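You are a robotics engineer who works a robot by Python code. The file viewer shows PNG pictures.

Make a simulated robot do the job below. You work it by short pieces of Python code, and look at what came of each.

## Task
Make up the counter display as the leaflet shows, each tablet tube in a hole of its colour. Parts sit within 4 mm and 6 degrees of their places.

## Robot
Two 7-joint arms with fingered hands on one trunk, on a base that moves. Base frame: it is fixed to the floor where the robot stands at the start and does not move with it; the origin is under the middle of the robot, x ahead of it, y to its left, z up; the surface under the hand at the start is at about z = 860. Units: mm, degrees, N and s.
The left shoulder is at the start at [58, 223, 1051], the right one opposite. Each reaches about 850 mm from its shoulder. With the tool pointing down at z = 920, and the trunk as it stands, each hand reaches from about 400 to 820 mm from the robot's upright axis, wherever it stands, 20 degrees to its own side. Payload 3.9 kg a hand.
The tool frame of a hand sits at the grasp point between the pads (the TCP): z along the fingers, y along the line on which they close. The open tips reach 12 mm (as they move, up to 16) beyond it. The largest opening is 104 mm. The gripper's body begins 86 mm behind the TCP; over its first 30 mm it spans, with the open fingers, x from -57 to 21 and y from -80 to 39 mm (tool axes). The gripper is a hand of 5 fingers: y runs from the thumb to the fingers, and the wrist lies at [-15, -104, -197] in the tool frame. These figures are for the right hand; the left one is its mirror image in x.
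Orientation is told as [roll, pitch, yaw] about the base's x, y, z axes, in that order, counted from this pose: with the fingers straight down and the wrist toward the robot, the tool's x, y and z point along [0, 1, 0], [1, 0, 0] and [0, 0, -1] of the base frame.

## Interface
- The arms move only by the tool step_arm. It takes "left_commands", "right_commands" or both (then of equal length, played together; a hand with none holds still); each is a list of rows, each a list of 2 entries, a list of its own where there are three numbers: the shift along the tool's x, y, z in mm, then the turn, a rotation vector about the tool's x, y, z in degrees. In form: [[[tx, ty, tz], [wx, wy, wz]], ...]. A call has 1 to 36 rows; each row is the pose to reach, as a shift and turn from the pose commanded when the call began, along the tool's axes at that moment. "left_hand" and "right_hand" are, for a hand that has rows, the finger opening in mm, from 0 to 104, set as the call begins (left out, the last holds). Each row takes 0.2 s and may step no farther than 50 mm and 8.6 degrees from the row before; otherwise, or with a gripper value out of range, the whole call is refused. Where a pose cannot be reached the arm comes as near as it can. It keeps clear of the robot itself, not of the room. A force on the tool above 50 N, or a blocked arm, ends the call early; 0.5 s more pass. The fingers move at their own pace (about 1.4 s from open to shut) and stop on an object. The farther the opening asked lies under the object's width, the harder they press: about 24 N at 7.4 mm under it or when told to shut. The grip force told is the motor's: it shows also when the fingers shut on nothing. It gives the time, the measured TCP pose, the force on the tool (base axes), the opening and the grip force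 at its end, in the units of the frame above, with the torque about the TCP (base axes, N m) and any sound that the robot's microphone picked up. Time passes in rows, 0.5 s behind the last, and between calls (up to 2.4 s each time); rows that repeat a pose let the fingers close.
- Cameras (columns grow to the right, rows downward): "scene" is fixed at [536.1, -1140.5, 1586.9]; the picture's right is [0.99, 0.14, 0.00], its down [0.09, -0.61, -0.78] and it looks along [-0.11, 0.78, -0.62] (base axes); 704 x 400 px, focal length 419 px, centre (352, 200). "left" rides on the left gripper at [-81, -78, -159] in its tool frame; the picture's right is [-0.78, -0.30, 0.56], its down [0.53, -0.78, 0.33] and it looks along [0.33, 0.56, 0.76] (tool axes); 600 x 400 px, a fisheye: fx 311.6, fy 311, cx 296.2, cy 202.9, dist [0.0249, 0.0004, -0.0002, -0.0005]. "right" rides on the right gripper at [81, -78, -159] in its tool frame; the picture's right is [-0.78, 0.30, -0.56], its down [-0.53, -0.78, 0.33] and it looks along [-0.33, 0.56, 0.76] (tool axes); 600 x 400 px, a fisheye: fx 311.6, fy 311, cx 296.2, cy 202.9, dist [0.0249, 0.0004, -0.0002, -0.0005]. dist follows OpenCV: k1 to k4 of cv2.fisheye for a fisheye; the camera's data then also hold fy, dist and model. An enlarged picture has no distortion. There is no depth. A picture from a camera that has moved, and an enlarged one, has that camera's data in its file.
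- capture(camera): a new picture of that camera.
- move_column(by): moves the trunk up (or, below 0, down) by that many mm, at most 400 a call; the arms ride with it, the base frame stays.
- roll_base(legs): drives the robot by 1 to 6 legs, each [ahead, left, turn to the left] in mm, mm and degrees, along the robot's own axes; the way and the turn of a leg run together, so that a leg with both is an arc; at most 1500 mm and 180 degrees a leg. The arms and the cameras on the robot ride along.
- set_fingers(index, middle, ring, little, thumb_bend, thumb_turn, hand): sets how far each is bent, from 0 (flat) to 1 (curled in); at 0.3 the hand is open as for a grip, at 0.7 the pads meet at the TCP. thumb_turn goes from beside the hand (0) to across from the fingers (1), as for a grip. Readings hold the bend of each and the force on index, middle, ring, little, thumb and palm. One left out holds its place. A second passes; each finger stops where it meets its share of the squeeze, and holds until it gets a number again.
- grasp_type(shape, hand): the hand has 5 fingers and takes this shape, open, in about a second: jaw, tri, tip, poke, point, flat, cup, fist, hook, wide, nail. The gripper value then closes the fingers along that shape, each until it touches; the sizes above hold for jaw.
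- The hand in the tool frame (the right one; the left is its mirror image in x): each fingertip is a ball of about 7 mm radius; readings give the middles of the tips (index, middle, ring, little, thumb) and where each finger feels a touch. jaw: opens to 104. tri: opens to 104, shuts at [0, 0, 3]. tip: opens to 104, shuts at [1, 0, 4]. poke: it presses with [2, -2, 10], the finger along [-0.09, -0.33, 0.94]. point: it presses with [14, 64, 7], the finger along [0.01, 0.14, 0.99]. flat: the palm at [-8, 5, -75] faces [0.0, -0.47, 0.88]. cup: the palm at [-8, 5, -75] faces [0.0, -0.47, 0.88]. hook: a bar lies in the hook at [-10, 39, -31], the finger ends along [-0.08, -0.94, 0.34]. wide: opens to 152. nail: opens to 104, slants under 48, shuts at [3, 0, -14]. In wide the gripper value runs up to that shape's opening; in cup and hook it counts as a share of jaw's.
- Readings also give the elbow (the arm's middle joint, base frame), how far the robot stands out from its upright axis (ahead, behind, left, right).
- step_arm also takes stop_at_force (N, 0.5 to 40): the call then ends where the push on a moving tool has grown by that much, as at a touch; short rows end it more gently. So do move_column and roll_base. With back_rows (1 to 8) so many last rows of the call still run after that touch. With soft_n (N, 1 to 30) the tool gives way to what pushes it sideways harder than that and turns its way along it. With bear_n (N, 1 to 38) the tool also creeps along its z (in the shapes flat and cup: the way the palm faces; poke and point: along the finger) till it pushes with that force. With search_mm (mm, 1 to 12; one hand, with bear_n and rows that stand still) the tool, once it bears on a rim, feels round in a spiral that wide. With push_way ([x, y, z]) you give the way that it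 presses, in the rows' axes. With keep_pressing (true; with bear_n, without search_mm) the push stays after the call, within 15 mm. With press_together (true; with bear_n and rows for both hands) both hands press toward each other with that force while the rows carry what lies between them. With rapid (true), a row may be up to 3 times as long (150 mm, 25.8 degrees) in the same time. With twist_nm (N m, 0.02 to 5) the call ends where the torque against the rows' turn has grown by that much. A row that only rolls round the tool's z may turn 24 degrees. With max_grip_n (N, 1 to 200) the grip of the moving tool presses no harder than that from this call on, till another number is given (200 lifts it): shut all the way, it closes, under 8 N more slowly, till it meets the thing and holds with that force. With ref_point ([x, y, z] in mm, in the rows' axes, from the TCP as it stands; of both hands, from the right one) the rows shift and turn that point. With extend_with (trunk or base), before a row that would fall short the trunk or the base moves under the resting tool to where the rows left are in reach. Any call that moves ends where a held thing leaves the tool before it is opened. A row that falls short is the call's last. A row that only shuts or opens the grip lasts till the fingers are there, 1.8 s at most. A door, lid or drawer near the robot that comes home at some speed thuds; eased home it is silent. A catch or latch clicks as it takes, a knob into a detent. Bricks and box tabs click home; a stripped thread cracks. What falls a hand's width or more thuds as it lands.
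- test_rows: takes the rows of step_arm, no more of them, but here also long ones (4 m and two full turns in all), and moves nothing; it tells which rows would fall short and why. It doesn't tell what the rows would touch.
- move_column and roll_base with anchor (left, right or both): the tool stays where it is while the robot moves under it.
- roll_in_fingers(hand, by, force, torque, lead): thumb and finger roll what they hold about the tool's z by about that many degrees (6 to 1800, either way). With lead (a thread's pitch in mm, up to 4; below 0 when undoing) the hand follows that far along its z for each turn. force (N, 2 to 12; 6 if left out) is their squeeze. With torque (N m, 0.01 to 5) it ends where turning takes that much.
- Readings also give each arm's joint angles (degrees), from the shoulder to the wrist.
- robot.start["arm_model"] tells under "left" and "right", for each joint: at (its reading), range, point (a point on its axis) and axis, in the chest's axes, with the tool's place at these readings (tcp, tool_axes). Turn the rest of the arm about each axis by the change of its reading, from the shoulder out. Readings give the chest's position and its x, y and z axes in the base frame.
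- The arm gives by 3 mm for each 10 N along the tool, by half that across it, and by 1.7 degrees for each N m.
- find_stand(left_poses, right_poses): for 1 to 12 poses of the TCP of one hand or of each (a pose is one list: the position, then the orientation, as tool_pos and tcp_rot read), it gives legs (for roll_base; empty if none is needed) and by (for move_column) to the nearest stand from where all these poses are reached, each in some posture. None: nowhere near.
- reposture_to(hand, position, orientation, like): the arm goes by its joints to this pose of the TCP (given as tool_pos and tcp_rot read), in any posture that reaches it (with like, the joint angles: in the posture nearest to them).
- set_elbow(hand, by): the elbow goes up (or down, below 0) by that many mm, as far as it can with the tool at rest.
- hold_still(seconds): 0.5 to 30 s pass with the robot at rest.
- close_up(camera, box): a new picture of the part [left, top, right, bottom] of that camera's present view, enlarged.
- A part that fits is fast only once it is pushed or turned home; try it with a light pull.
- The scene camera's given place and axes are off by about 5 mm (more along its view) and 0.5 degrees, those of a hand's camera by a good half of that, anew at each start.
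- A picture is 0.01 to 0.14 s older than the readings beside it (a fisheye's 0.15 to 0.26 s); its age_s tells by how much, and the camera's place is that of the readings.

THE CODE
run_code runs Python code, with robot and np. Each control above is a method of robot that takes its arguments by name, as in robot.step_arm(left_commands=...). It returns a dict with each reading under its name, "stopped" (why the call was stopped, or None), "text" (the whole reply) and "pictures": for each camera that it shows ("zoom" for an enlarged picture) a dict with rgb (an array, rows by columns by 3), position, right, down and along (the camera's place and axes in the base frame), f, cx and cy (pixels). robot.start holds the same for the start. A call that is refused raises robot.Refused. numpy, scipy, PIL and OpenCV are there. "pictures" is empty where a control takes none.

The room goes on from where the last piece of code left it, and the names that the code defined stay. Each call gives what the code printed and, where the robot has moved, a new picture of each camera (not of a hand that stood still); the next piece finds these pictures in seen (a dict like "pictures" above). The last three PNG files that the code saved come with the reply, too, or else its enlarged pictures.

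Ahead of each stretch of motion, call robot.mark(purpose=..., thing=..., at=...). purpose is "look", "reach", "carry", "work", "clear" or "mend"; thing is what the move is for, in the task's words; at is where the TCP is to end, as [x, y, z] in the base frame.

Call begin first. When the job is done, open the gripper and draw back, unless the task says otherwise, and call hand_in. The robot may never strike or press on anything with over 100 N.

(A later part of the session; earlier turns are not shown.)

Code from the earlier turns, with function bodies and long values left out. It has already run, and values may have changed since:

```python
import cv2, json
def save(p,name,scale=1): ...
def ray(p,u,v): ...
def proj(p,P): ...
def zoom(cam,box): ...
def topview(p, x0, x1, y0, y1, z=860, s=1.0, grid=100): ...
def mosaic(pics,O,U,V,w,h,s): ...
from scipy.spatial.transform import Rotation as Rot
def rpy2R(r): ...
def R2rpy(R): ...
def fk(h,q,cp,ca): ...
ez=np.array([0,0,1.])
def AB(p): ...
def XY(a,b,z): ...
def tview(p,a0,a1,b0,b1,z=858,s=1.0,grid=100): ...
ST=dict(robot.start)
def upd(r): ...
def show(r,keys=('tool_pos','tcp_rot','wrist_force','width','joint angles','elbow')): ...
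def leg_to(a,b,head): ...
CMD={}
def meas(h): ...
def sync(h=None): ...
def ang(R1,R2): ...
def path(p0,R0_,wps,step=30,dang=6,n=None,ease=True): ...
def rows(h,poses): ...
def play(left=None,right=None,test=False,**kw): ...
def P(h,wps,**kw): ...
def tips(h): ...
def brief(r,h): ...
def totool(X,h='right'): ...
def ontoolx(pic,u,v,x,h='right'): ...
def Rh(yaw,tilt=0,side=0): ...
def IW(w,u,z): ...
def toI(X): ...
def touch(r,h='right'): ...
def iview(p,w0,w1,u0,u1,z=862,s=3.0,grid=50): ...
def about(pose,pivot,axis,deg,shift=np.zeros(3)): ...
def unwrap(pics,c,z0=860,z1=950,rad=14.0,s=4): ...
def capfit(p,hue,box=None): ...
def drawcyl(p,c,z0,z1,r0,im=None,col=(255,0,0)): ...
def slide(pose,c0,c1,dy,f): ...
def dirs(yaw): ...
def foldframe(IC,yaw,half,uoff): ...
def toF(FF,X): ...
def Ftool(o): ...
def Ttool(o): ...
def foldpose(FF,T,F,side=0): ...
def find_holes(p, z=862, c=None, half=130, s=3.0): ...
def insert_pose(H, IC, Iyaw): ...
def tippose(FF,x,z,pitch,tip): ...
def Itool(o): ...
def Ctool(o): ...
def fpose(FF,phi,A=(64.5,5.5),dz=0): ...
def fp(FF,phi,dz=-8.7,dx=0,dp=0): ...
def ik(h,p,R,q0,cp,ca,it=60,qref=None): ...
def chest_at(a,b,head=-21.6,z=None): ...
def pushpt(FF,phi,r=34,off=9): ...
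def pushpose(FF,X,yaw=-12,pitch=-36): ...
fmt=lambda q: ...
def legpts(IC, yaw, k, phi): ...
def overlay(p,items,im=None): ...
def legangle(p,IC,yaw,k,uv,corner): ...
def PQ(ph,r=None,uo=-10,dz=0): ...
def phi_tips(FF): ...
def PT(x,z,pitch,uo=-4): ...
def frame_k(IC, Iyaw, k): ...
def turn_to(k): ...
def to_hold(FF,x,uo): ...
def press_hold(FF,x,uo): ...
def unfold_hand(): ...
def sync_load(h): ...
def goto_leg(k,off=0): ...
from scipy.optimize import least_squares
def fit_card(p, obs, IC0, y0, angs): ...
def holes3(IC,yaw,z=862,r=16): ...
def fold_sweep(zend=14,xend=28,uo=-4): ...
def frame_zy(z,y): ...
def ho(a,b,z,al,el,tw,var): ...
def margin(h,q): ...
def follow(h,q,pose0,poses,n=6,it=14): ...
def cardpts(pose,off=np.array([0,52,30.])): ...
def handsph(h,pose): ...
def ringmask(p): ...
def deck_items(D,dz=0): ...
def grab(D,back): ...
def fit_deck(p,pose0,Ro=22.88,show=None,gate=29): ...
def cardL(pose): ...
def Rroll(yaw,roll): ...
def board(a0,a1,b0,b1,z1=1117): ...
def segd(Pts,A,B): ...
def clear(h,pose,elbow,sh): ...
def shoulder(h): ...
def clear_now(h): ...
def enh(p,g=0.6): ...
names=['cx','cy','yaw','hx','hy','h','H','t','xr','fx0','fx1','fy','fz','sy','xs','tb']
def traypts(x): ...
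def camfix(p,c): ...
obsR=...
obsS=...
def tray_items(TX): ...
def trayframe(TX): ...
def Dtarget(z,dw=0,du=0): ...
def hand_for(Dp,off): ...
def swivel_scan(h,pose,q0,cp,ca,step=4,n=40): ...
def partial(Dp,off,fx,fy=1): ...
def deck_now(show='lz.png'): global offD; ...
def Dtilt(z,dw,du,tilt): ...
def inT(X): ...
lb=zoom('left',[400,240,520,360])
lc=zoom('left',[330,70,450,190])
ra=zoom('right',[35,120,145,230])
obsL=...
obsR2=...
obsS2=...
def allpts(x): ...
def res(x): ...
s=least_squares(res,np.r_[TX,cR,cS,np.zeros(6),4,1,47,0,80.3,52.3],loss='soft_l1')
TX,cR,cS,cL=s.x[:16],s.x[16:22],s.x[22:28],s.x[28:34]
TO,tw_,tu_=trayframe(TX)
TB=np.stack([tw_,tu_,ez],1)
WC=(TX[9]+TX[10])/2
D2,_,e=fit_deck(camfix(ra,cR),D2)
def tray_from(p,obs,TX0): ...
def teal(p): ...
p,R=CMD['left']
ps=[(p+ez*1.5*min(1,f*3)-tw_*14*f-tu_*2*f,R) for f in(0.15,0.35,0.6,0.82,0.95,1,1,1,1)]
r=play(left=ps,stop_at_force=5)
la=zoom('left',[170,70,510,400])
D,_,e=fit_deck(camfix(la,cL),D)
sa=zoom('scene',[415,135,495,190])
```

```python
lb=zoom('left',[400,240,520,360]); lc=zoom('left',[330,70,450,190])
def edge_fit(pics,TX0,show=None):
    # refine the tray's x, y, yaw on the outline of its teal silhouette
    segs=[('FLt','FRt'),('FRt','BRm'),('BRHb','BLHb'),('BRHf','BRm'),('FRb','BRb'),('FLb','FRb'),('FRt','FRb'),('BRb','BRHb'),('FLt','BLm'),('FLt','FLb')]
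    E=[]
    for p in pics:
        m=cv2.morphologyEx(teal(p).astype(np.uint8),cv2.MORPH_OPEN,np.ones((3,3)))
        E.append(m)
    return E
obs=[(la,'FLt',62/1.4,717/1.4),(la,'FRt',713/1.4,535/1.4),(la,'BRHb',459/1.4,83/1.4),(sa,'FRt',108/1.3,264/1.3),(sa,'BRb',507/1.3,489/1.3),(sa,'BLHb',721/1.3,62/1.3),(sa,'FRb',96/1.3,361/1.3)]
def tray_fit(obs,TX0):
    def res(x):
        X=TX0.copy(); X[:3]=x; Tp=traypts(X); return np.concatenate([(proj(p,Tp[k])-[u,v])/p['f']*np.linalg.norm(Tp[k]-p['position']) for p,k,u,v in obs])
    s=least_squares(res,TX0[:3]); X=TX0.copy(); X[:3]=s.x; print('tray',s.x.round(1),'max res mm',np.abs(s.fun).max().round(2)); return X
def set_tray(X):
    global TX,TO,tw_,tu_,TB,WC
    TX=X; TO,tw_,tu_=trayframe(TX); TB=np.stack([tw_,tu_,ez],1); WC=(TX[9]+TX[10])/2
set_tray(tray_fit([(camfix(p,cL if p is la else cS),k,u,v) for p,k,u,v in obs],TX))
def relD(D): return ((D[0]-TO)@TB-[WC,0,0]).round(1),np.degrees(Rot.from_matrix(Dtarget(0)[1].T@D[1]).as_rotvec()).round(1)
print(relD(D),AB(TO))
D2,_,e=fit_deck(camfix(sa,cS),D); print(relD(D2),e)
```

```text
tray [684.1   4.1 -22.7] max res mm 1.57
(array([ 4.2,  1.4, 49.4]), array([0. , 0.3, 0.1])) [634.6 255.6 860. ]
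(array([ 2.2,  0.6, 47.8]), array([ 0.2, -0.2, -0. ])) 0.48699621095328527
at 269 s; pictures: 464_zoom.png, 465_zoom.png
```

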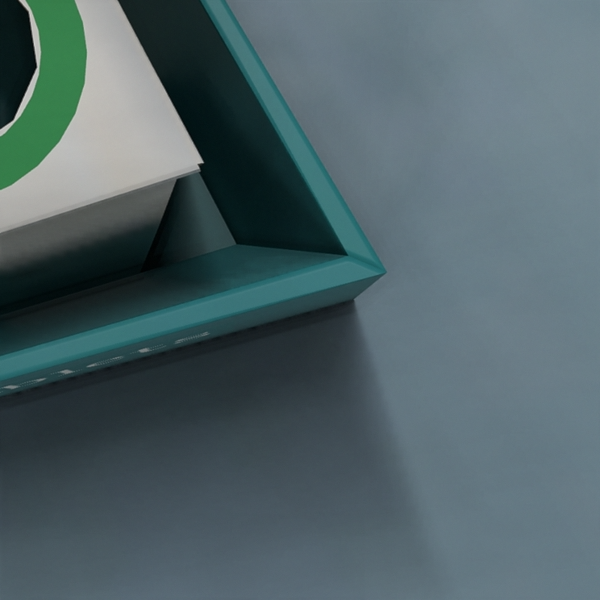

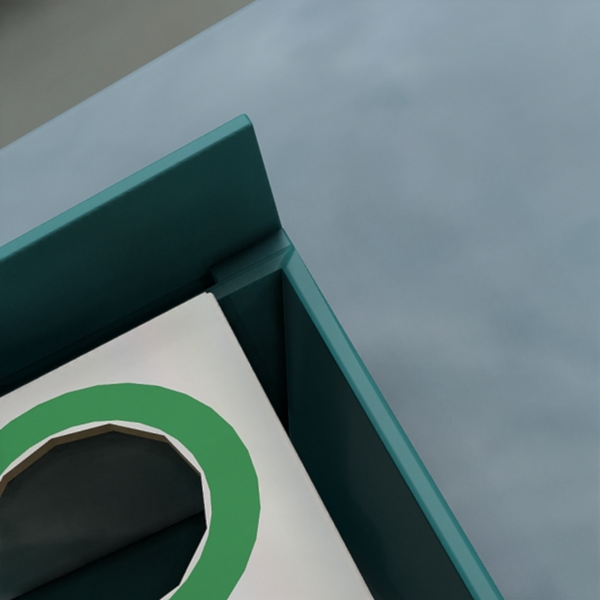

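```python
def TP(w,u,z): return TO+tw_*(WC+w)+tu_*u+ez*(z-860)
sync('left'); p,R=CMD['left']
# the tray as the left hand sees it (no camera correction)
Draw,_,e=fit_deck(la,D); offL=Draw[0]-D[0]; offL[2]=0; print('left-frame offset',offL@TB, 'deck in tool',(Draw[0]-p)@R)
tl=tips('left')[[0,4]]; print('tips in deck',(tl-Draw[0])@TB)
Rs=Rot.from_rotvec(tw_*np.radians(-5)).as_matrix()@Rh(TX[2]+6,22)
ti=np.array([-6,27.3,4.]); tt_=np.array([0,-29,2.5])
sq=(TP(-24,1,906)+offL-Rs@ti,Rs); print('thumb',inT(sq[0]+Rs@tt_-offL),'tcp',AB(sq[0]))
up1=(p+(Draw[0]-tl.mean(0))*[1,1,0]+ez*12,R); up2=(up1[0]+ez*26,R); pre=(sq[0]+ez*22,Rs)
q=np.array(ST['left_joint angles']); cp,ca=np.array(ST['chest position']),np.array(ST['chest axes'])
for pp in [up1]+path(*up1,[up2,(pre[0]*0.6+0.4*up2[0]+ez*8,Rh(-17,15)),pre,sq],n=6):
    q,e,pts=ik('left',*pp,q,cp,ca,it=10); print(AB(pp[0]).round(),q.round(),AB(pts[3]).round(),clear('left',pp,pts[3],pts[1])['own'])
print(play(left=[up1,up2,pre,sq],test=True))
```

```text
left-frame offset [-0.3  1.   0. ] deck in tool [ -0.1   6.5 -18.9]
tips in deck [[  3.5  -4.3 -22.3]
 [-16.5  -5.  -21.1]]
thumb [-76.    3.5  68.3] tcp [583.1 263.4 919.6]
[636. 260. 900.] [  89.   39. -123.   76.   59.  -29.   73.] [ 309.  427. 1254.] (91, 48, 151)
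[636. 260. 922.] [  92.   40. -123.   79.   61.  -31.   71.] [ 306.  432. 1267.] (105, 60, 150)
[626. 260. 932.] [  95.   39. -125.   78.   72.  -35.   63.] [ 310.  426. 1283.] (115, 76, 158)
[612. 261. 939.] [  97.   37. -126.   77.   82.  -42.   55.] [ 316.  416. 1293.] (122, 92, 171)
[598. 262. 943.] [  98.   36. -125.   75.   91.  -47.   47.] [ 318.  413. 1295.] (122, 98, 181)
[583. 263. 941.] [  96.   38. -122.   73.   98.  -50.   40.] [ 314.  420. 1287.] (118, 93, 185)
[583. 263. 920.] [  93.   37. -123.   71.   98.  -48.   40.] [ 317.  416. 1276.] (106, 81, 182)
every row is in reach
left fingertips at the last pose, as now bent (base frame): [[645.0, 27.0, 913.0], [656.0, 39.0, 964.0], [661.0, 55.0, 972.0], [666.0, 65.0, 977.0], [628.0, 34.0, 922.0]]
at 269 s; pictures: scene
```

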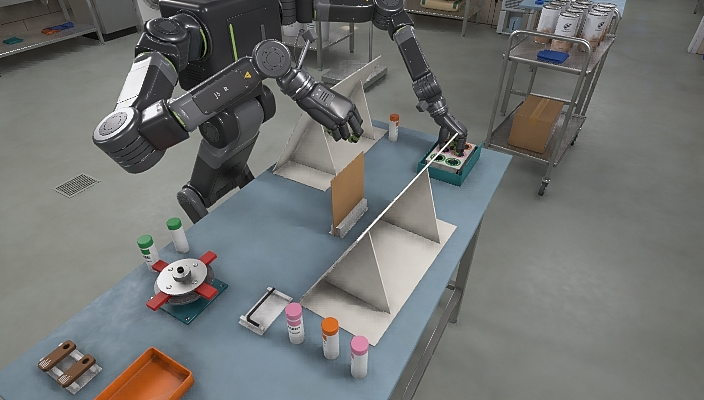

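```python
Rs=Rot.from_rotvec(tw_*np.radians(-3)).as_matrix()@Rh(TX[2]+6,4)
ti=np.array([-6,22.5,4.]); tt_=np.array([0,-24.5,2.5])
sq=(TP(-29.5,1,886)+offL-Rs@ti,Rs); print('thumb',inT(sq[0]+Rs@tt_-offL),'knuckle',inT(sq[0]+Rs@np.array([9.8,30,-23.8])),'tcp',AB(sq[0]))
print('knuckle at the earlier touch', inT(np.array([691.9,3.3,887.5])+rpy2R([-7.6,-0.7,-17.0])@np.array([9.8,29.9,-23.8])))
pre=(sq[0]+ez*36,Rs); up2=(up1[0]+ez*24,R)
q=np.array(ST['left_joint angles'])
for pp in [up1]+path(*up1,[up2,pre,sq],n=6):
    q,e,pts=ik('left',*pp,q,cp,ca,it=10); print(AB(pp[0]).round(),q.round(),AB(pts[3]).round(),clear('left',pp,pts[3],pts[1])['own'])
print([(int(AB(pts[3])[2]),clear('left',sq,pts[3],pts[1])['own'][1]) for q_,pts in swivel_scan('left',sq,q,cp,ca,step=8,n=6)])
```

```text
thumb [-76.6   2.3  30.7] knuckle [-22.   20.1  52.3] tcp [579.3 262.7 891.4]
knuckle at the earlier touch [38.7 18.1 50.2]
[636. 260. 900.] [  89.   39. -123.   76.   59.  -29.   73.] [ 309.  427. 1254.] (91, 48, 151)
[636. 260. 914.] [  91.   40. -123.   78.   60.  -30.   72.] [ 307.  430. 1263.] (100, 56, 150)
[625. 260. 925.] [  93.   41. -123.   81.   60.  -33.   72.] [ 303.  437. 1272.] (111, 61, 142)
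[602. 261. 926.] [  94.   43. -124.   87.   59.  -37.   74.] [ 296.  445. 1279.] (121, 59, 125)
[579. 263. 926.] [  96.   44. -125.   91.   58.  -41.   75.] [ 291.  451. 1284.] (128, 56, 110)
[579. 263. 905.] [  93.   43. -125.   90.   55.  -39.   77.] [ 295.  447. 1272.] (117, 45, 110)
[579. 263. 891.] [  91.   43. -125.   88.   54.  -38.   78.] [ 297.  444. 1264.] (109, 37, 111)
[(1249, 29), (1236, 22), (1222, 15), (1209, 8), (1196, 1), (1182, -6), (1169, -13), (1155, -19), (1142, -25), (1128, -29), (1114, -30), (1100, -32), (1086, -34)]
at 269 s; pictures: none, as the robot has not moved
```

```python
robot.mark(purpose='mend',thing='centre the insert in the tray',at=sq[0].tolist())
r=play(left=P('left',[up1],n=3)); brief(r,'left')
ps=[(up1[0]+ez*d,R) for d in(8,17,26)]+path(up1[0]+ez*26,R,[(pre[0],Rs)],n=4)
r=play(left=ps,left_hand=24); brief(r,'left')
r=upd(robot.set_fingers(hand='left',index=0.58,thumb_bend=0.585)); touch(r,'left'); print(AB(r['left_elbow']),clear_now('left'))
la=zoom('left',[170,40,530,400]); D,_,e=fit_deck(camfix(la,cL),D); print(e,relD(D))
save(overlay(camfix(la,cL),tray_items(TX)[:2]+deck_items(D)),'la.png',1.4)
sa=zoom('scene',[415,135,495,190]); D2,_,e=fit_deck(camfix(sa,cS),D); print(relD(D2),e); save(overlay(camfix(sa,cS),tray_items(TX)[:1]+[(x,(255,0,0)) for x,c in deck_items(Dtarget(907.7))[-1:]]),'sa.png',1.3)
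```

```text
stopped: None | t 270.4 | pos [686.4, 8.7, 901.9] rot [-7.9, -0.1, -17.1] F [0.2, 0.2, -0.8] T [0.04, 0.02, -0.01] w 4.6 ff [0.0, 0.0, 0.0, 0.0, 0.0, 0.0]
    ["left joints allow a turn about the tool's z of: [10.0, -100.0]"]
stopped: None | t 272.2 | pos [634.6, 32.3, 928.4] rot [-2.8, 4.3, -17.0] F [0.1, 0.7, -0.1] T [0.03, 0.04, 0.01] w 21.1 ff [0.0, 0.0, 0.0, 0.0, 0.0, 0.0]
    ["left joints allow a turn about the tool's z of: [20.0, -130.0]"]
   touch None 
   tips [[-5.3, 24.0, 3.5], [8.8, -3.3, -46.6], [25.0, -6.6, -56.0], [35.5, -7.5, -61.4], [0.0, -23.3, 3.6]] grip 0.1 bend [0.57, 0.93, 0.95, 0.96, 0.58, 1.0]
[ 289.8  452.9 1283.9] {'own': (129, 57, 110), 'mill': (572, 294, 216)}
0.5529383151767945 (array([ 4.8,  2. , 52.4]), array([-3.8,  0.5,  0.6]))
(array([ 3.3, -0.1, 52.2]), array([-3.3, -0.5,  0.1])) 0.46621697565868203
at 273 s; pictures: scene, left, la.png, sa.png
```

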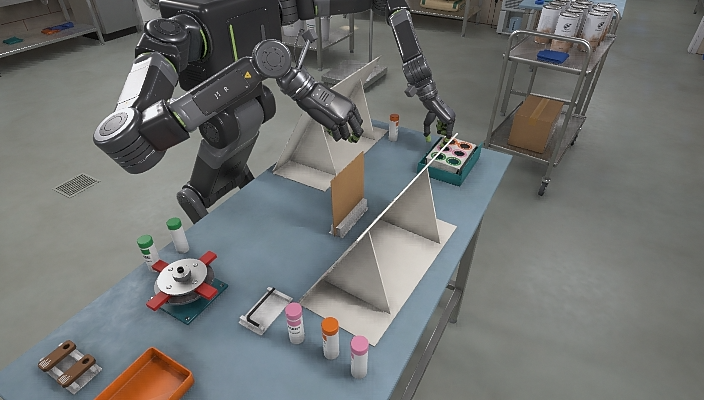

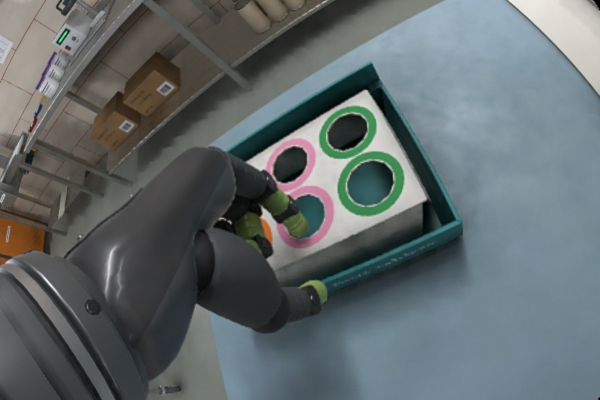

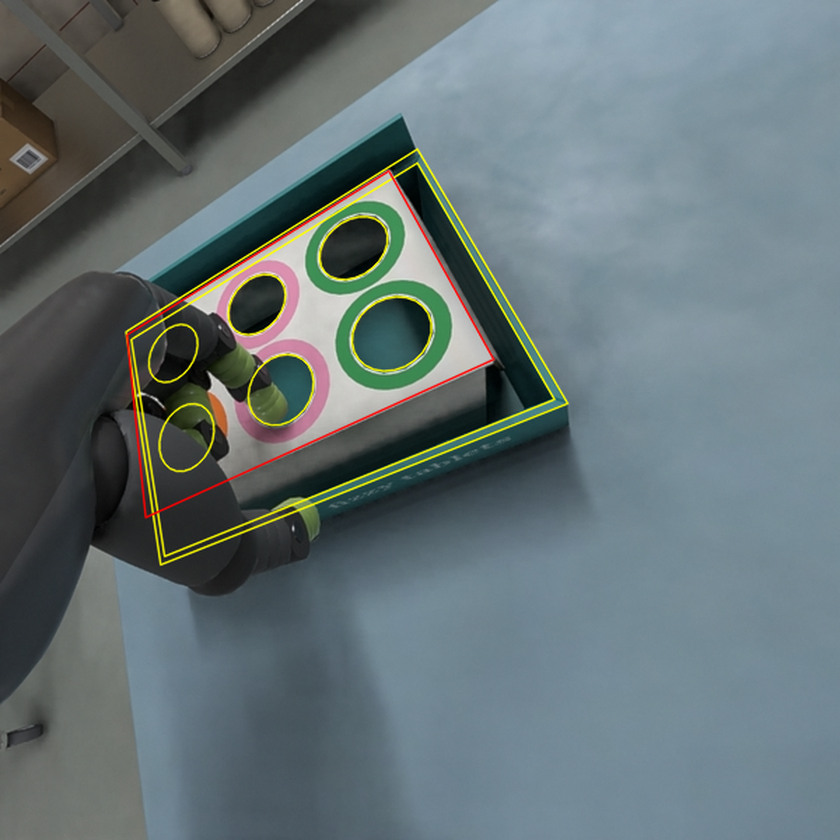

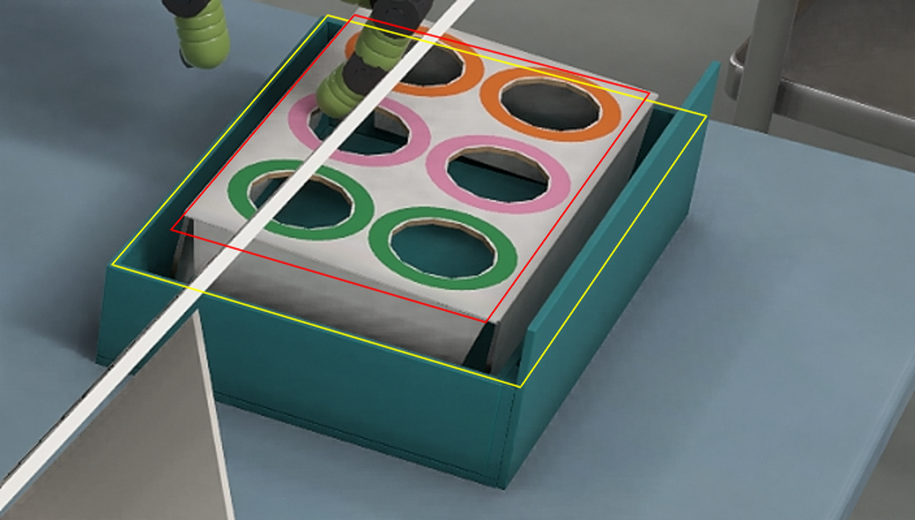

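```python
tl=tips('left')[[0,4]]; print(inT(tl-offL))
Draw,_,e=fit_deck(la,D); print('tips rel. deck (raw left cam)',(tl-Draw[0])@TB)
def ball(p,c,r0=7):
    th=np.linspace(0,2*np.pi,24); return c+r0*(np.cos(th)[:,None]*p['right']+np.sin(th)[:,None]*p['down'])
sb=camfix(zoom('scene',[415,122,480,168]),cS); save(overlay(sb,[(ball(sb,c-offL),(255,0,0)) for c in tl]+tray_items(TX)[:1]),'sa.png',1.3)
rb=camfix(zoom('right',[25,115,115,205]),cR); save(overlay(rb,[(ball(rb,c-offL),(255,0,0)) for c in tl]+tray_items(TX)[:1]),'ra.png',1.3)
```

```text
[[-29.1   2.3  62.9]
 [-76.6   3.   66.2]]
tips rel. deck (raw left cam) [[-33.8   0.6  13. ]
 [-81.3   1.2  16.4]]
at 273 s; pictures: sa.png, ra.png
```

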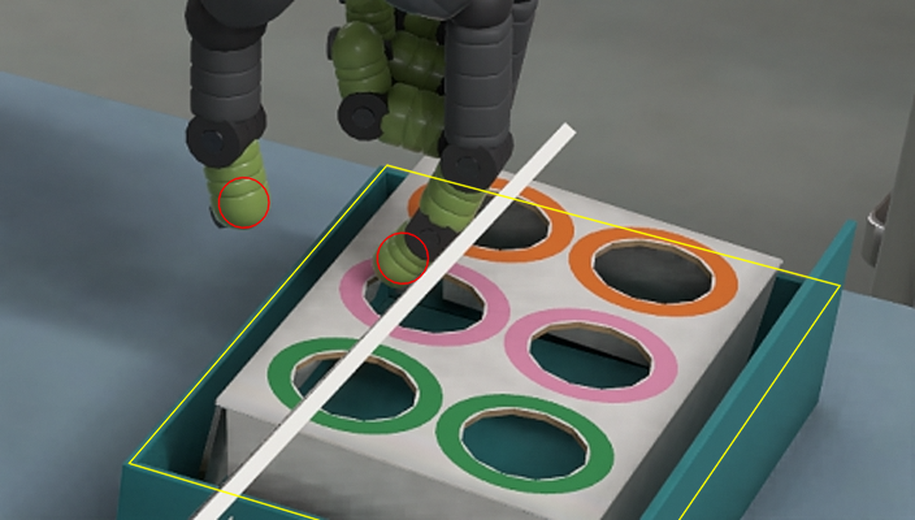

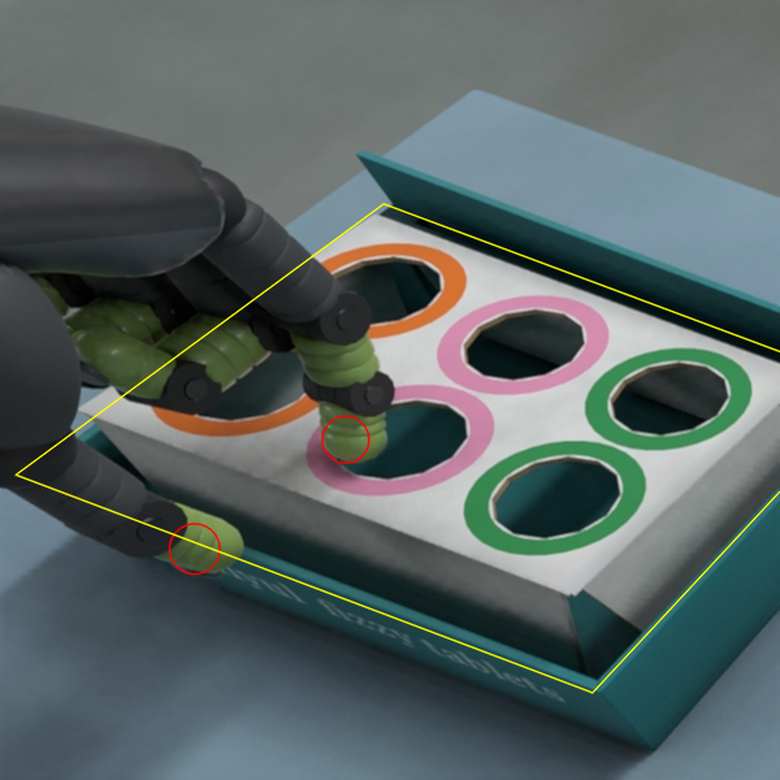

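```python
p,R=CMD['left']; pm=meas('left')[0]; err=pm-p; print(err)
p0=p+tw_*2.0
r=play(left=[(p0-ez*d,R) for d in(4,11,18,24)]); brief(r,'left')
r=play(left=[(p0-ez*d,R) for d in(29,34,38,40.5)],stop_at_force=3); brief(r,'left'); touch(r,'left'); print(AB(r['left_elbow']),clear_now('left'))
def look_deck(box=[170,40,530,400]):
    global la,sa,D
    la=zoom('left',box); D,_,e=fit_deck(camfix(la,cL),D); print('left',round(e,2),relD(D)); save(overlay(camfix(la,cL),tray_items(TX)[:2]+deck_items(D)),'la.png',1.4)
    sa=zoom('scene',[415,135,495,190]); D2,_,e=fit_deck(camfix(sa,cS),D); print('scene',round(e,2),relD(D2)); save(overlay(camfix(sa,cS),tray_items(TX)[:1]+[(x,(255,0,0)) for x,c in deck_items(Dtarget(907.7))[-1:]]),'sa.png',1.3)
look_deck()
```

```text
[-0.8  0.9  0.6]
stopped: None | t 274.5 | pos [636.8, 31.2, 904.2] rot [-2.8, 4.6, -17.0] F [0.2, 0.2, 0.5] T [0.0, 0.04, -0.02] w 32.7 ff [0.0, 0.0, 0.1, 0.1, 0.0, 0.0]
    ["left joints allow a turn about the tool's z of: [20.0, -120.0]"]
stopped: stopped in row 4 (left hand): the force on the tool changed by as much as was asked; the commanded pose now lies on the row's line, as far along as the tool got | t 276.1 | pos [637.1, 31.0, 890.0] rot [-2.8, 4.4, -17.1] F [0.7, -0.3, 1.1] T [-0.04, 0.0, 0.01] w 32.8 ff [0.0, 0.8, 0.0, 0.0, 0.0, 0.0]
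    ["left joints allow a turn about the tool's z of: [20.0, -120.0]", "stopped in row 4 (left hand): the force on the tool changed by as much as was asked; the commanded pose now lies on the row's line, as far along as the tool got"]
   touch [None, [12.2, 32.5, -22.1], None, None, None] 
   tips [[-6.2, 24.7, 4.1], [9.2, -3.6, -47.2], [25.0, -6.6, -56.0], [35.5, -7.5, -61.4], [0.0, -23.3, 3.6]] grip 0.3 bend [0.57, 0.93, 0.95, 0.96, 0.58, 1.0]
[ 298.6  448.2 1259.4] {'own': (106, 36, 113), 'mill': (556, 283, 204)}
left 0.44 (array([ 4.1, -0.1, 48.9]), array([0. , 0.5, 0.2]))
scene 0.48 (array([ 2.4,  0. , 48.3]), array([ 0.1, -0.2,  0.1]))
at 276 s; pictures: scene, left, la.png, sa.png
```

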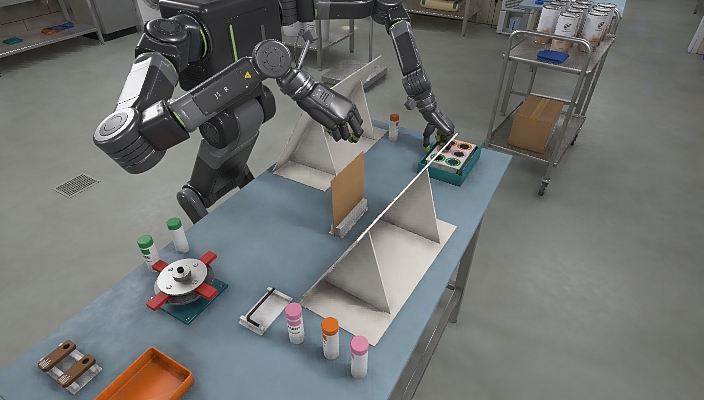

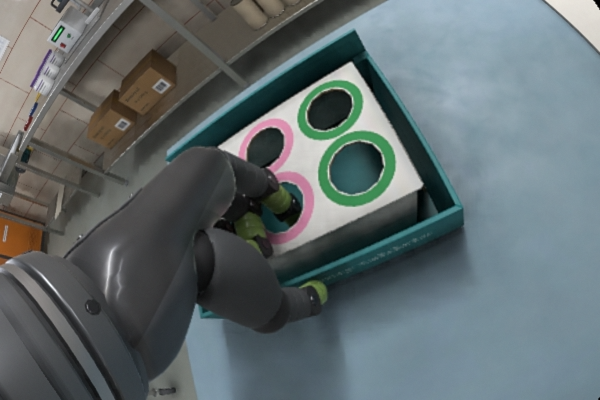

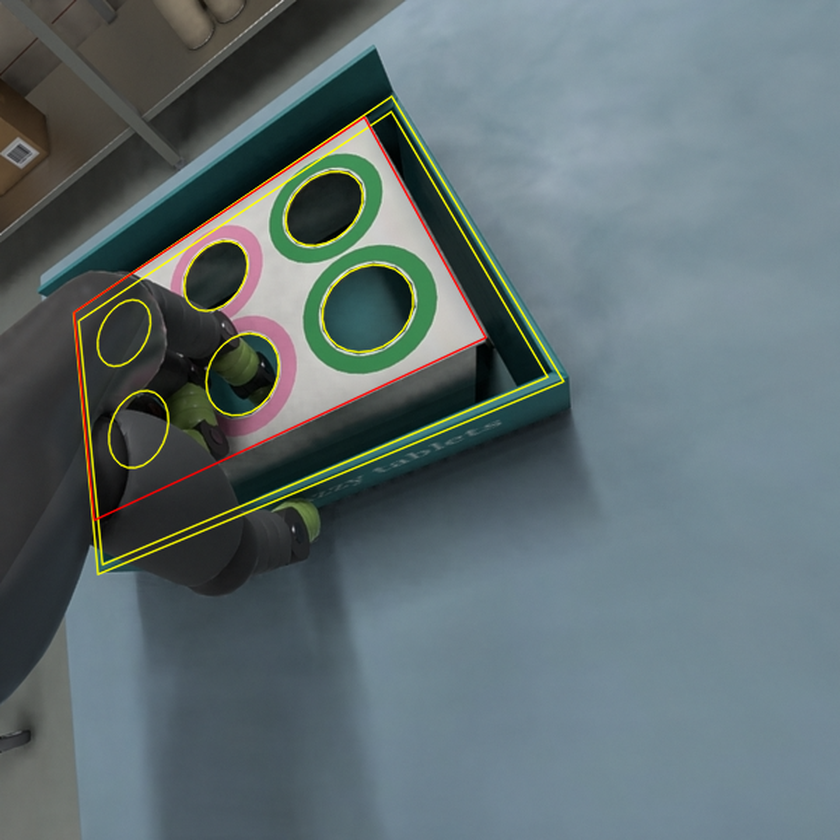

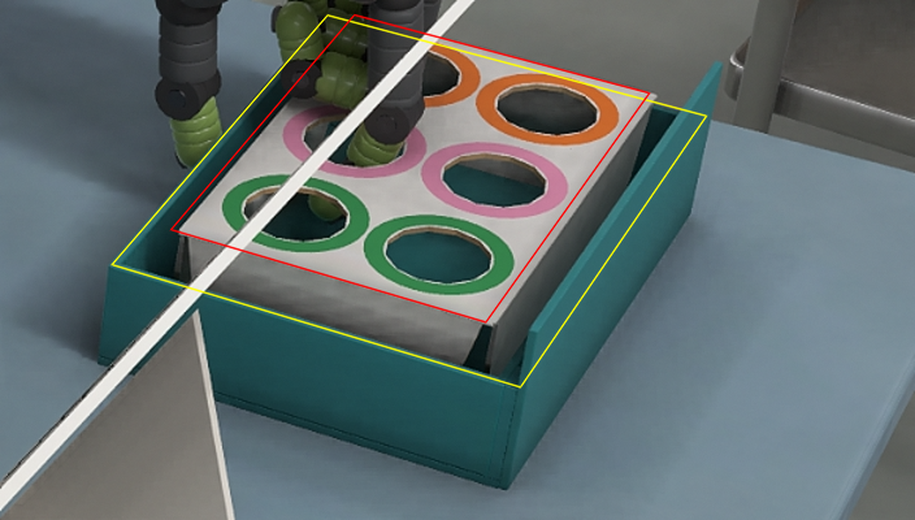

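```python
r=upd(robot.set_fingers(hand='left',index=0.65,thumb_bend=0.63)); brief(r,'left'); touch(r,'left'); print(inT(tips('left')[[0,4]]-offL))
def edge_pts(p,A,B,n=25,span=7,sign=1,chan=None):
    # strongest colour edge across the projected segment A-B
    a_,b_=proj(p,A),proj(p,B); d=(b_-a_)/np.linalg.norm(b_-a_); nn=np.array([-d[1],d[0]]); out=[]
    img=cv2.GaussianBlur(p['rgb'].astype(np.float32),(0,0),0.8); red=img[...,0]
    for f in np.linspace(0.06,0.94,n):
        c=proj(p,A+(B-A)*f); s_=np.arange(-span,span+0.01,0.25); uv=(c+s_[:,None]*nn).astype(np.float32)
        if (uv<1).any() or (uv[:,0]>red.shape[1]-2).any() or (uv[:,1]>red.shape[0]-2).any(): continue
        v=cv2.remap(red,uv[None,:,0],uv[None,:,1],cv2.INTER_LINEAR)[0]; g=np.abs(np.gradient(v)); i=g.argmax()
        if g[i]>1.2 and 2<i<len(g)-3: out.append(uv[i])
    return np.array(out)
def tray_edges(pics,TX0,span_mm=5):
    X=TX0.copy()
    for it,sp in enumerate((span_mm,2.5,1.5)):
        Tp=traypts(X); Tp['FRb']=Tp['FRb']; data=[]
        for p,segs in pics:
            for k1,k2 in segs:
                px=sp*p['f']/np.linalg.norm(Tp[k1]-p['position']); e=edge_pts(p,Tp[k1],Tp[k2],span=px)
                if len(e): data.append((p,k1,k2,np.array([ray(p,u,v)[1] for u,v in e])))
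        def res(x):
            Y=X.copy(); Y[:3]=x; Tp=traypts(Y); o=[]
            for p,k1,k2,d in data:
                nn=np.cross(Tp[k1]-p['position'],Tp[k2]-p['position']); nn/=np.linalg.norm(nn); o.append(d@nn*np.linalg.norm(Tp[k1]-p['position']))
            return np.concatenate(o)
        s=least_squares(res,X[:3],loss='cauchy',f_scale=0.5); X[:3]=s.x
    return X,np.median(np.abs(s.fun)),len(s.fun)
SEG_S=[('FLt','FRt'),('FRb','BRb'),('BRHb','BLHb'),('FRt','FRb')]
SEG_L=[('FRt','BRm'),('BRHb','BLHb'),('FLb','FRb'),('BRHf','BRm')]
sa=zoom('scene',[412,132,500,194]); la=zoom('left',[150,20,530,400]); save(sa,'sa.png',1.3); save(la,'la.png',1.4)
```

```text
stopped: None | t 277.4 | pos [637.3, 31.1, 890.1] rot [-2.8, 4.5, -17.0] F [0.4, -0.7, 0.4] T [0.01, -0.03, 0.04] w 19.4 ff [0.9, 0.9, 0.1, 0.0, 0.0, 0.1]
   touch [[-6.4, 19.6, -18.4], [12.0, 32.8, -22.1], None, None, None] 
   tips [[-6.0, 16.3, 5.6], [9.2, -3.6, -47.2], [25.0, -6.6, -56.0], [35.5, -7.5, -61.4], [0.0, -17.1, 2.8]] grip 1.2 bend [0.62, 0.93, 0.95, 0.96, 0.62, 1.0]
[[-34.    1.1  23.5]
 [-67.5   3.9  28.7]]
at 278 s; pictures: scene, left, sa.png, la.png
```

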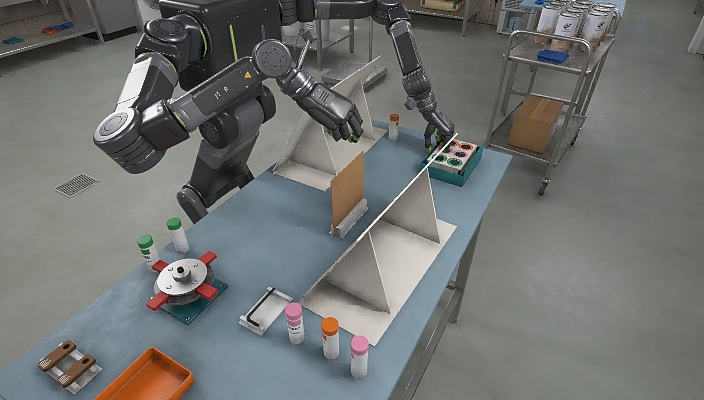

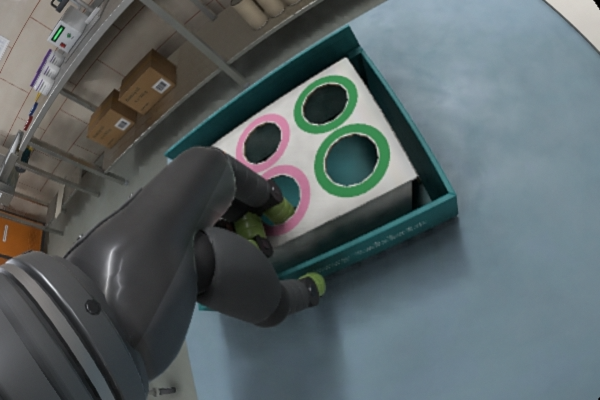

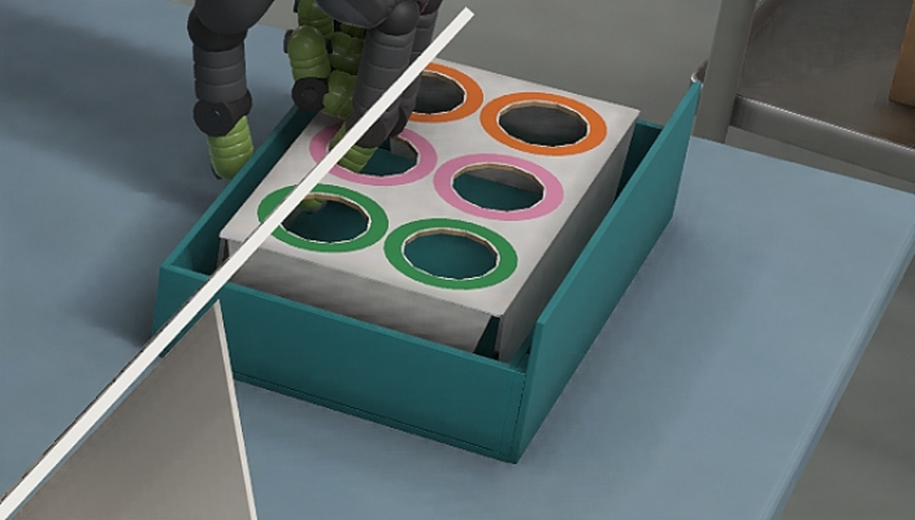

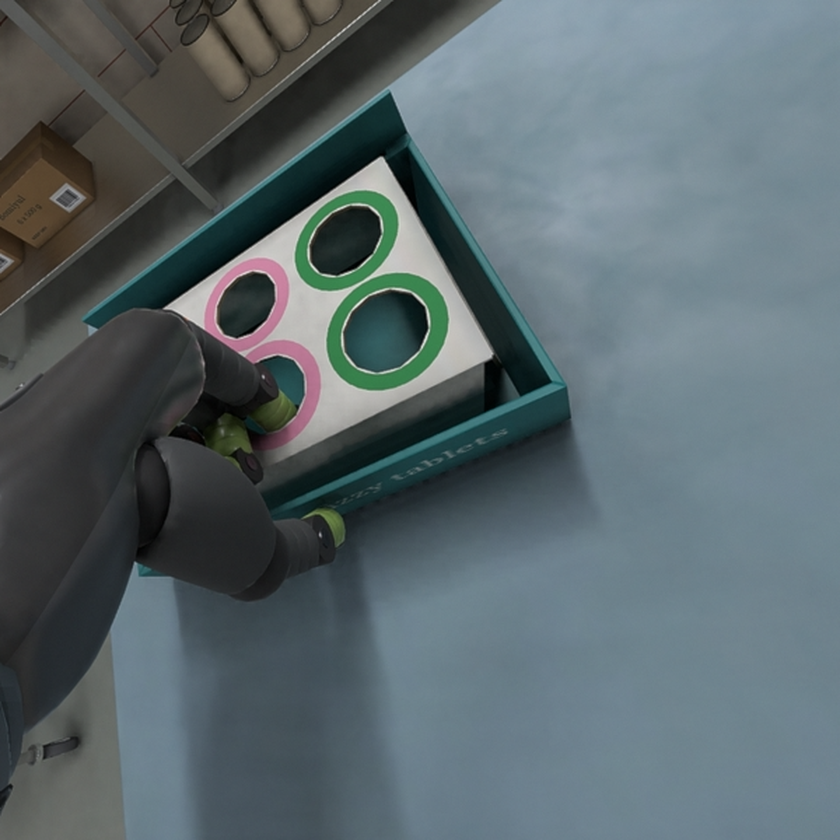

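```python
def rel_in(p,segs,TX0,D0,show=None):
    X,e,n=tray_edges([(p,segs)],TX0); Dd,_,e2=fit_deck(p,D0,gate=32); Dd,_,e2=fit_deck(p,Dd)
    o,w,u=trayframe(X); rel=(Dd[0]-o)@np.stack([w,u,ez],1)-[WC,0,0]
    rot=np.degrees(Rot.from_matrix(np.stack([-u,w,ez],1).T@Dd[1]).as_rotvec())
    print('tray',X[:3].round(1),round(e,2),n,'| deck rel',rel.round(1),rot.round(1),round(e2,2))
    if show: save(overlay(p,tray_items(X)[:1]+tray_items(X)[5:]+deck_items(Dd)),show,1.3)
    return X,Dd
X0=tray_fit([(camfix(sa,cS),k,u/1.3,v/1.3) for k,u,v in[('FRt',160,266),('BRb',517,463),('BLHb',701,82)]]+[(camfix(la,cL),k,u/1.4,v/1.4) for k,u,v in[('FRt',567,386),('BRHb',388,89),('BLHb',84,318)]],TX)
Xs,Ds=rel_in(camfix(sa,cS),SEG_S,X0,D,'sa.png'); Xl,Dl=rel_in(camfix(la,cL),SEG_L,X0,D,'la.png')
```

```text
tray [690.5   0.8 -22.1] max res mm 0.79
tray [688.3   1.1 -20.9] 0.28 59 | deck rel [ 2.9  3.6 47.7] [ 0.2 -0.1 -1.1] 0.53
tray [691.1   2.5 -23.2] 0.18 65 | deck rel [ 2.9 -0.1 48.9] [0.1 0.6 1.3] 0.5
at 278 s; pictures: sa.png, la.png
```

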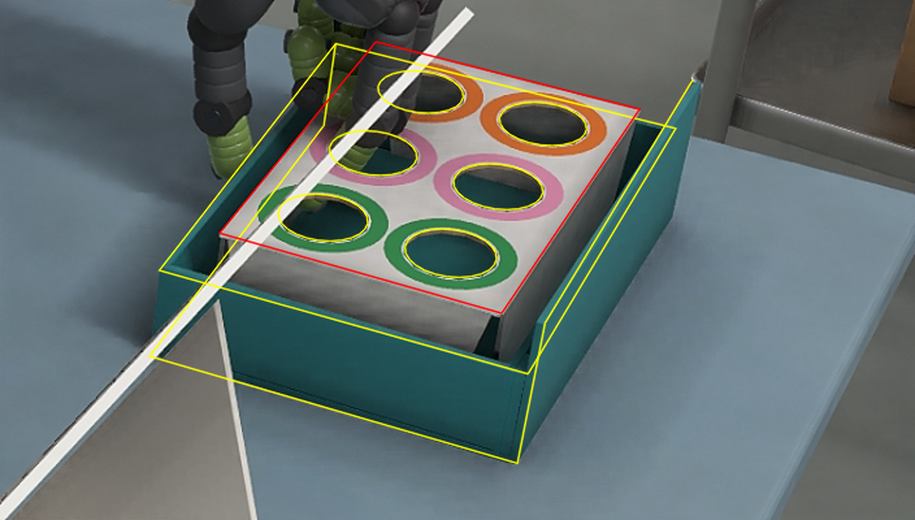

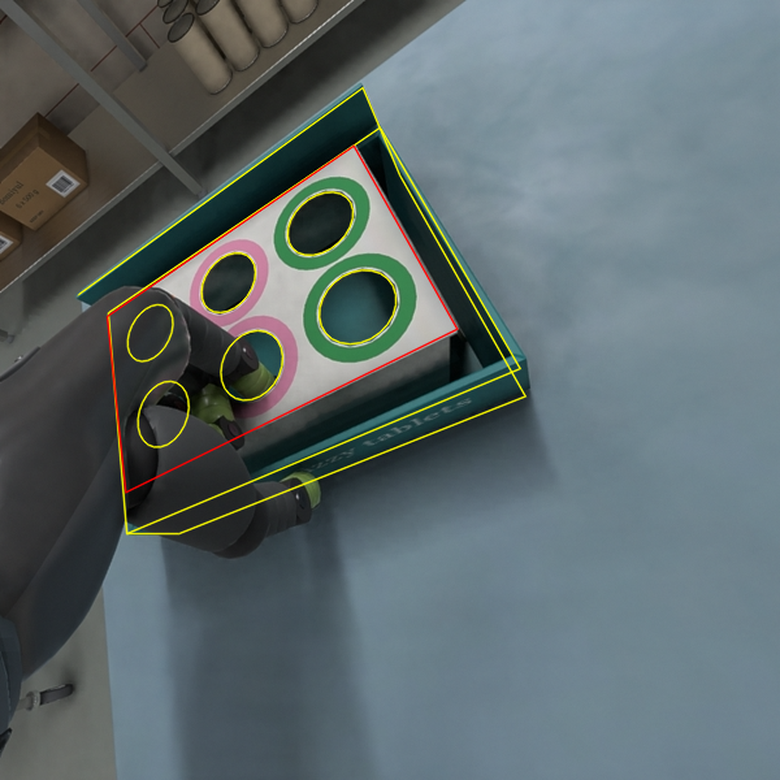

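```python
set_tray(X0); print(relD(Ds),relD(Dl)); D=Dl
s1=zoom('scene',[420,155,445,175]); s2=zoom('scene',[452,155,477,175])
def ov(p): 
    q=camfix(p,cS); return overlay(q,tray_items(TX)[:1]+tray_items(TX)[4:]+[(x,(255,0,0)) for x,c in deck_items(Dtarget(907.7))[-1:]])
save(np.hstack([ov(s1),ov(s2)]),'s.png')
```

```text
(array([ 0.7,  3. , 47.7]), array([ 0.2, -0.1, -0. ])) (array([ 2.8,  1.7, 48.9]), array([0.1, 0.6, 0.1]))
at 278 s; pictures: s.png
```

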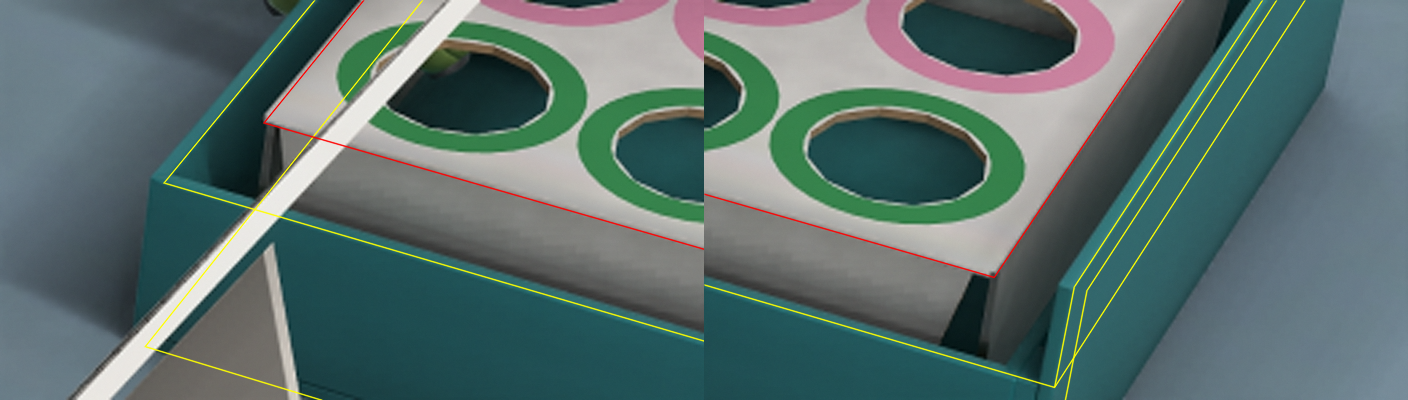

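```python
print(np.array2string(s1['right'],precision=6),np.array2string(s1['along'],precision=6))
r=upd(robot.set_fingers(hand='left',index=0.655,thumb_bend=0.645)); brief(r,'left'); touch(r,'left'); print(inT(tips('left')[[0,4]]-offL))
sa=zoom('scene',[418,150,484,188]); q=camfix(sa,cS); save(overlay(q,tray_items(TX)[:1]+tray_items(TX)[4:]+[(x,(255,0,0)) for x,c in deck_items(Dtarget(907.7))[-1:]]),'s.png',1.8)
```

```text
[0.9895 0.1444 0.    ] [-0.1133  0.7763 -0.6201]
stopped: None | t 279.3 | pos [637.1, 31.1, 890.1] rot [-2.8, 4.5, -17.0] F [0.2, 0.2, 0.6] T [0.01, -0.03, -0.01] w 15.1 ff [0.4, 0.9, 0.1, 0.1, 0.1, 0.0]
   touch [[-6.0, 8.4, 4.0], [12.4, 33.0, -22.4], None, None, None] 
   tips [[-6.7, 14.3, 4.6], [9.5, -2.4, -47.4], [25.0, -6.6, -56.0], [35.5, -7.5, -61.4], [1.0, -14.9, 3.0]] grip 0.7 bend [0.65, 0.93, 0.95, 0.96, 0.64, 1.0]
[[-43.1   1.4  24.7]
 [-72.7   6.5  28.2]]
at 279 s; pictures: scene, s.png
```

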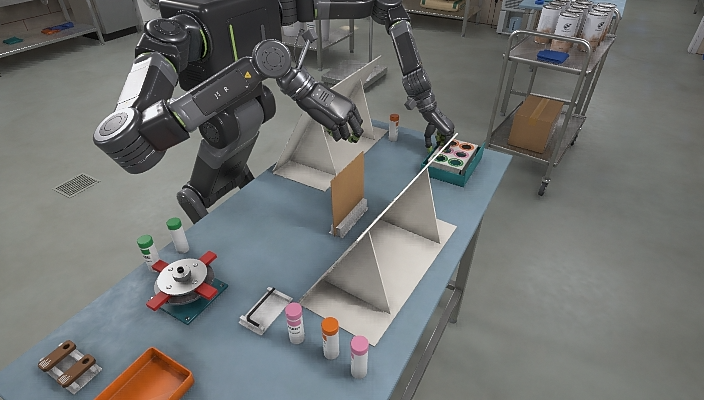

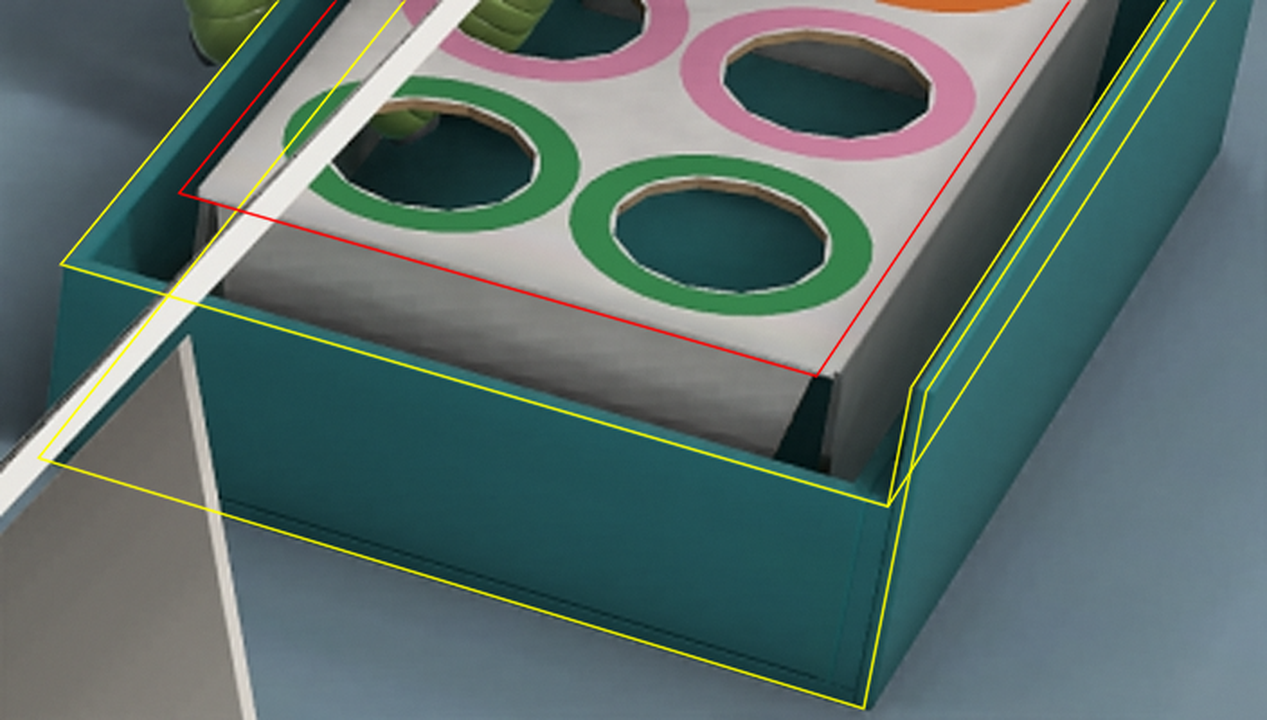

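```python
r=upd(robot.set_fingers(hand='left',thumb_bend=0.667)); brief(r,'left'); touch(r,'left'); print(inT(tips('left')[[0,4]]-offL))
sa=zoom('scene',[418,150,484,188]); q=camfix(sa,cS); save(overlay(q,tray_items(TX)[:1]+tray_items(TX)[4:]+[(x,(255,0,0)) for x,c in deck_items(Dtarget(907.7))[-1:]]),'s.png',1.8)
```

```text
stopped: None | t 280.6 | pos [637.3, 31.0, 890.0] rot [-2.8, 4.5, -17.0] F [0.1, -0.4, 1.7] T [0.02, -0.07, 0.0] w 13.0 ff [0.5, 1.1, 0.0, 0.1, 0.2, 0.1]
   touch [[-4.4, 8.0, 3.4], [11.7, 32.8, -22.3], None, None, None] 
   tips [[-6.7, 14.3, 4.6], [8.6, -3.9, -46.8], [25.0, -6.6, -56.0], [35.5, -7.5, -61.4], [-0.1, -12.1, 2.0]] grip 0.3 bend [0.65, 0.93, 0.95, 0.96, 0.65, 1.0]
[[-42.9   1.3  24.6]
 [-69.5   5.7  29. ]]
at 281 s; pictures: scene, s.png
```

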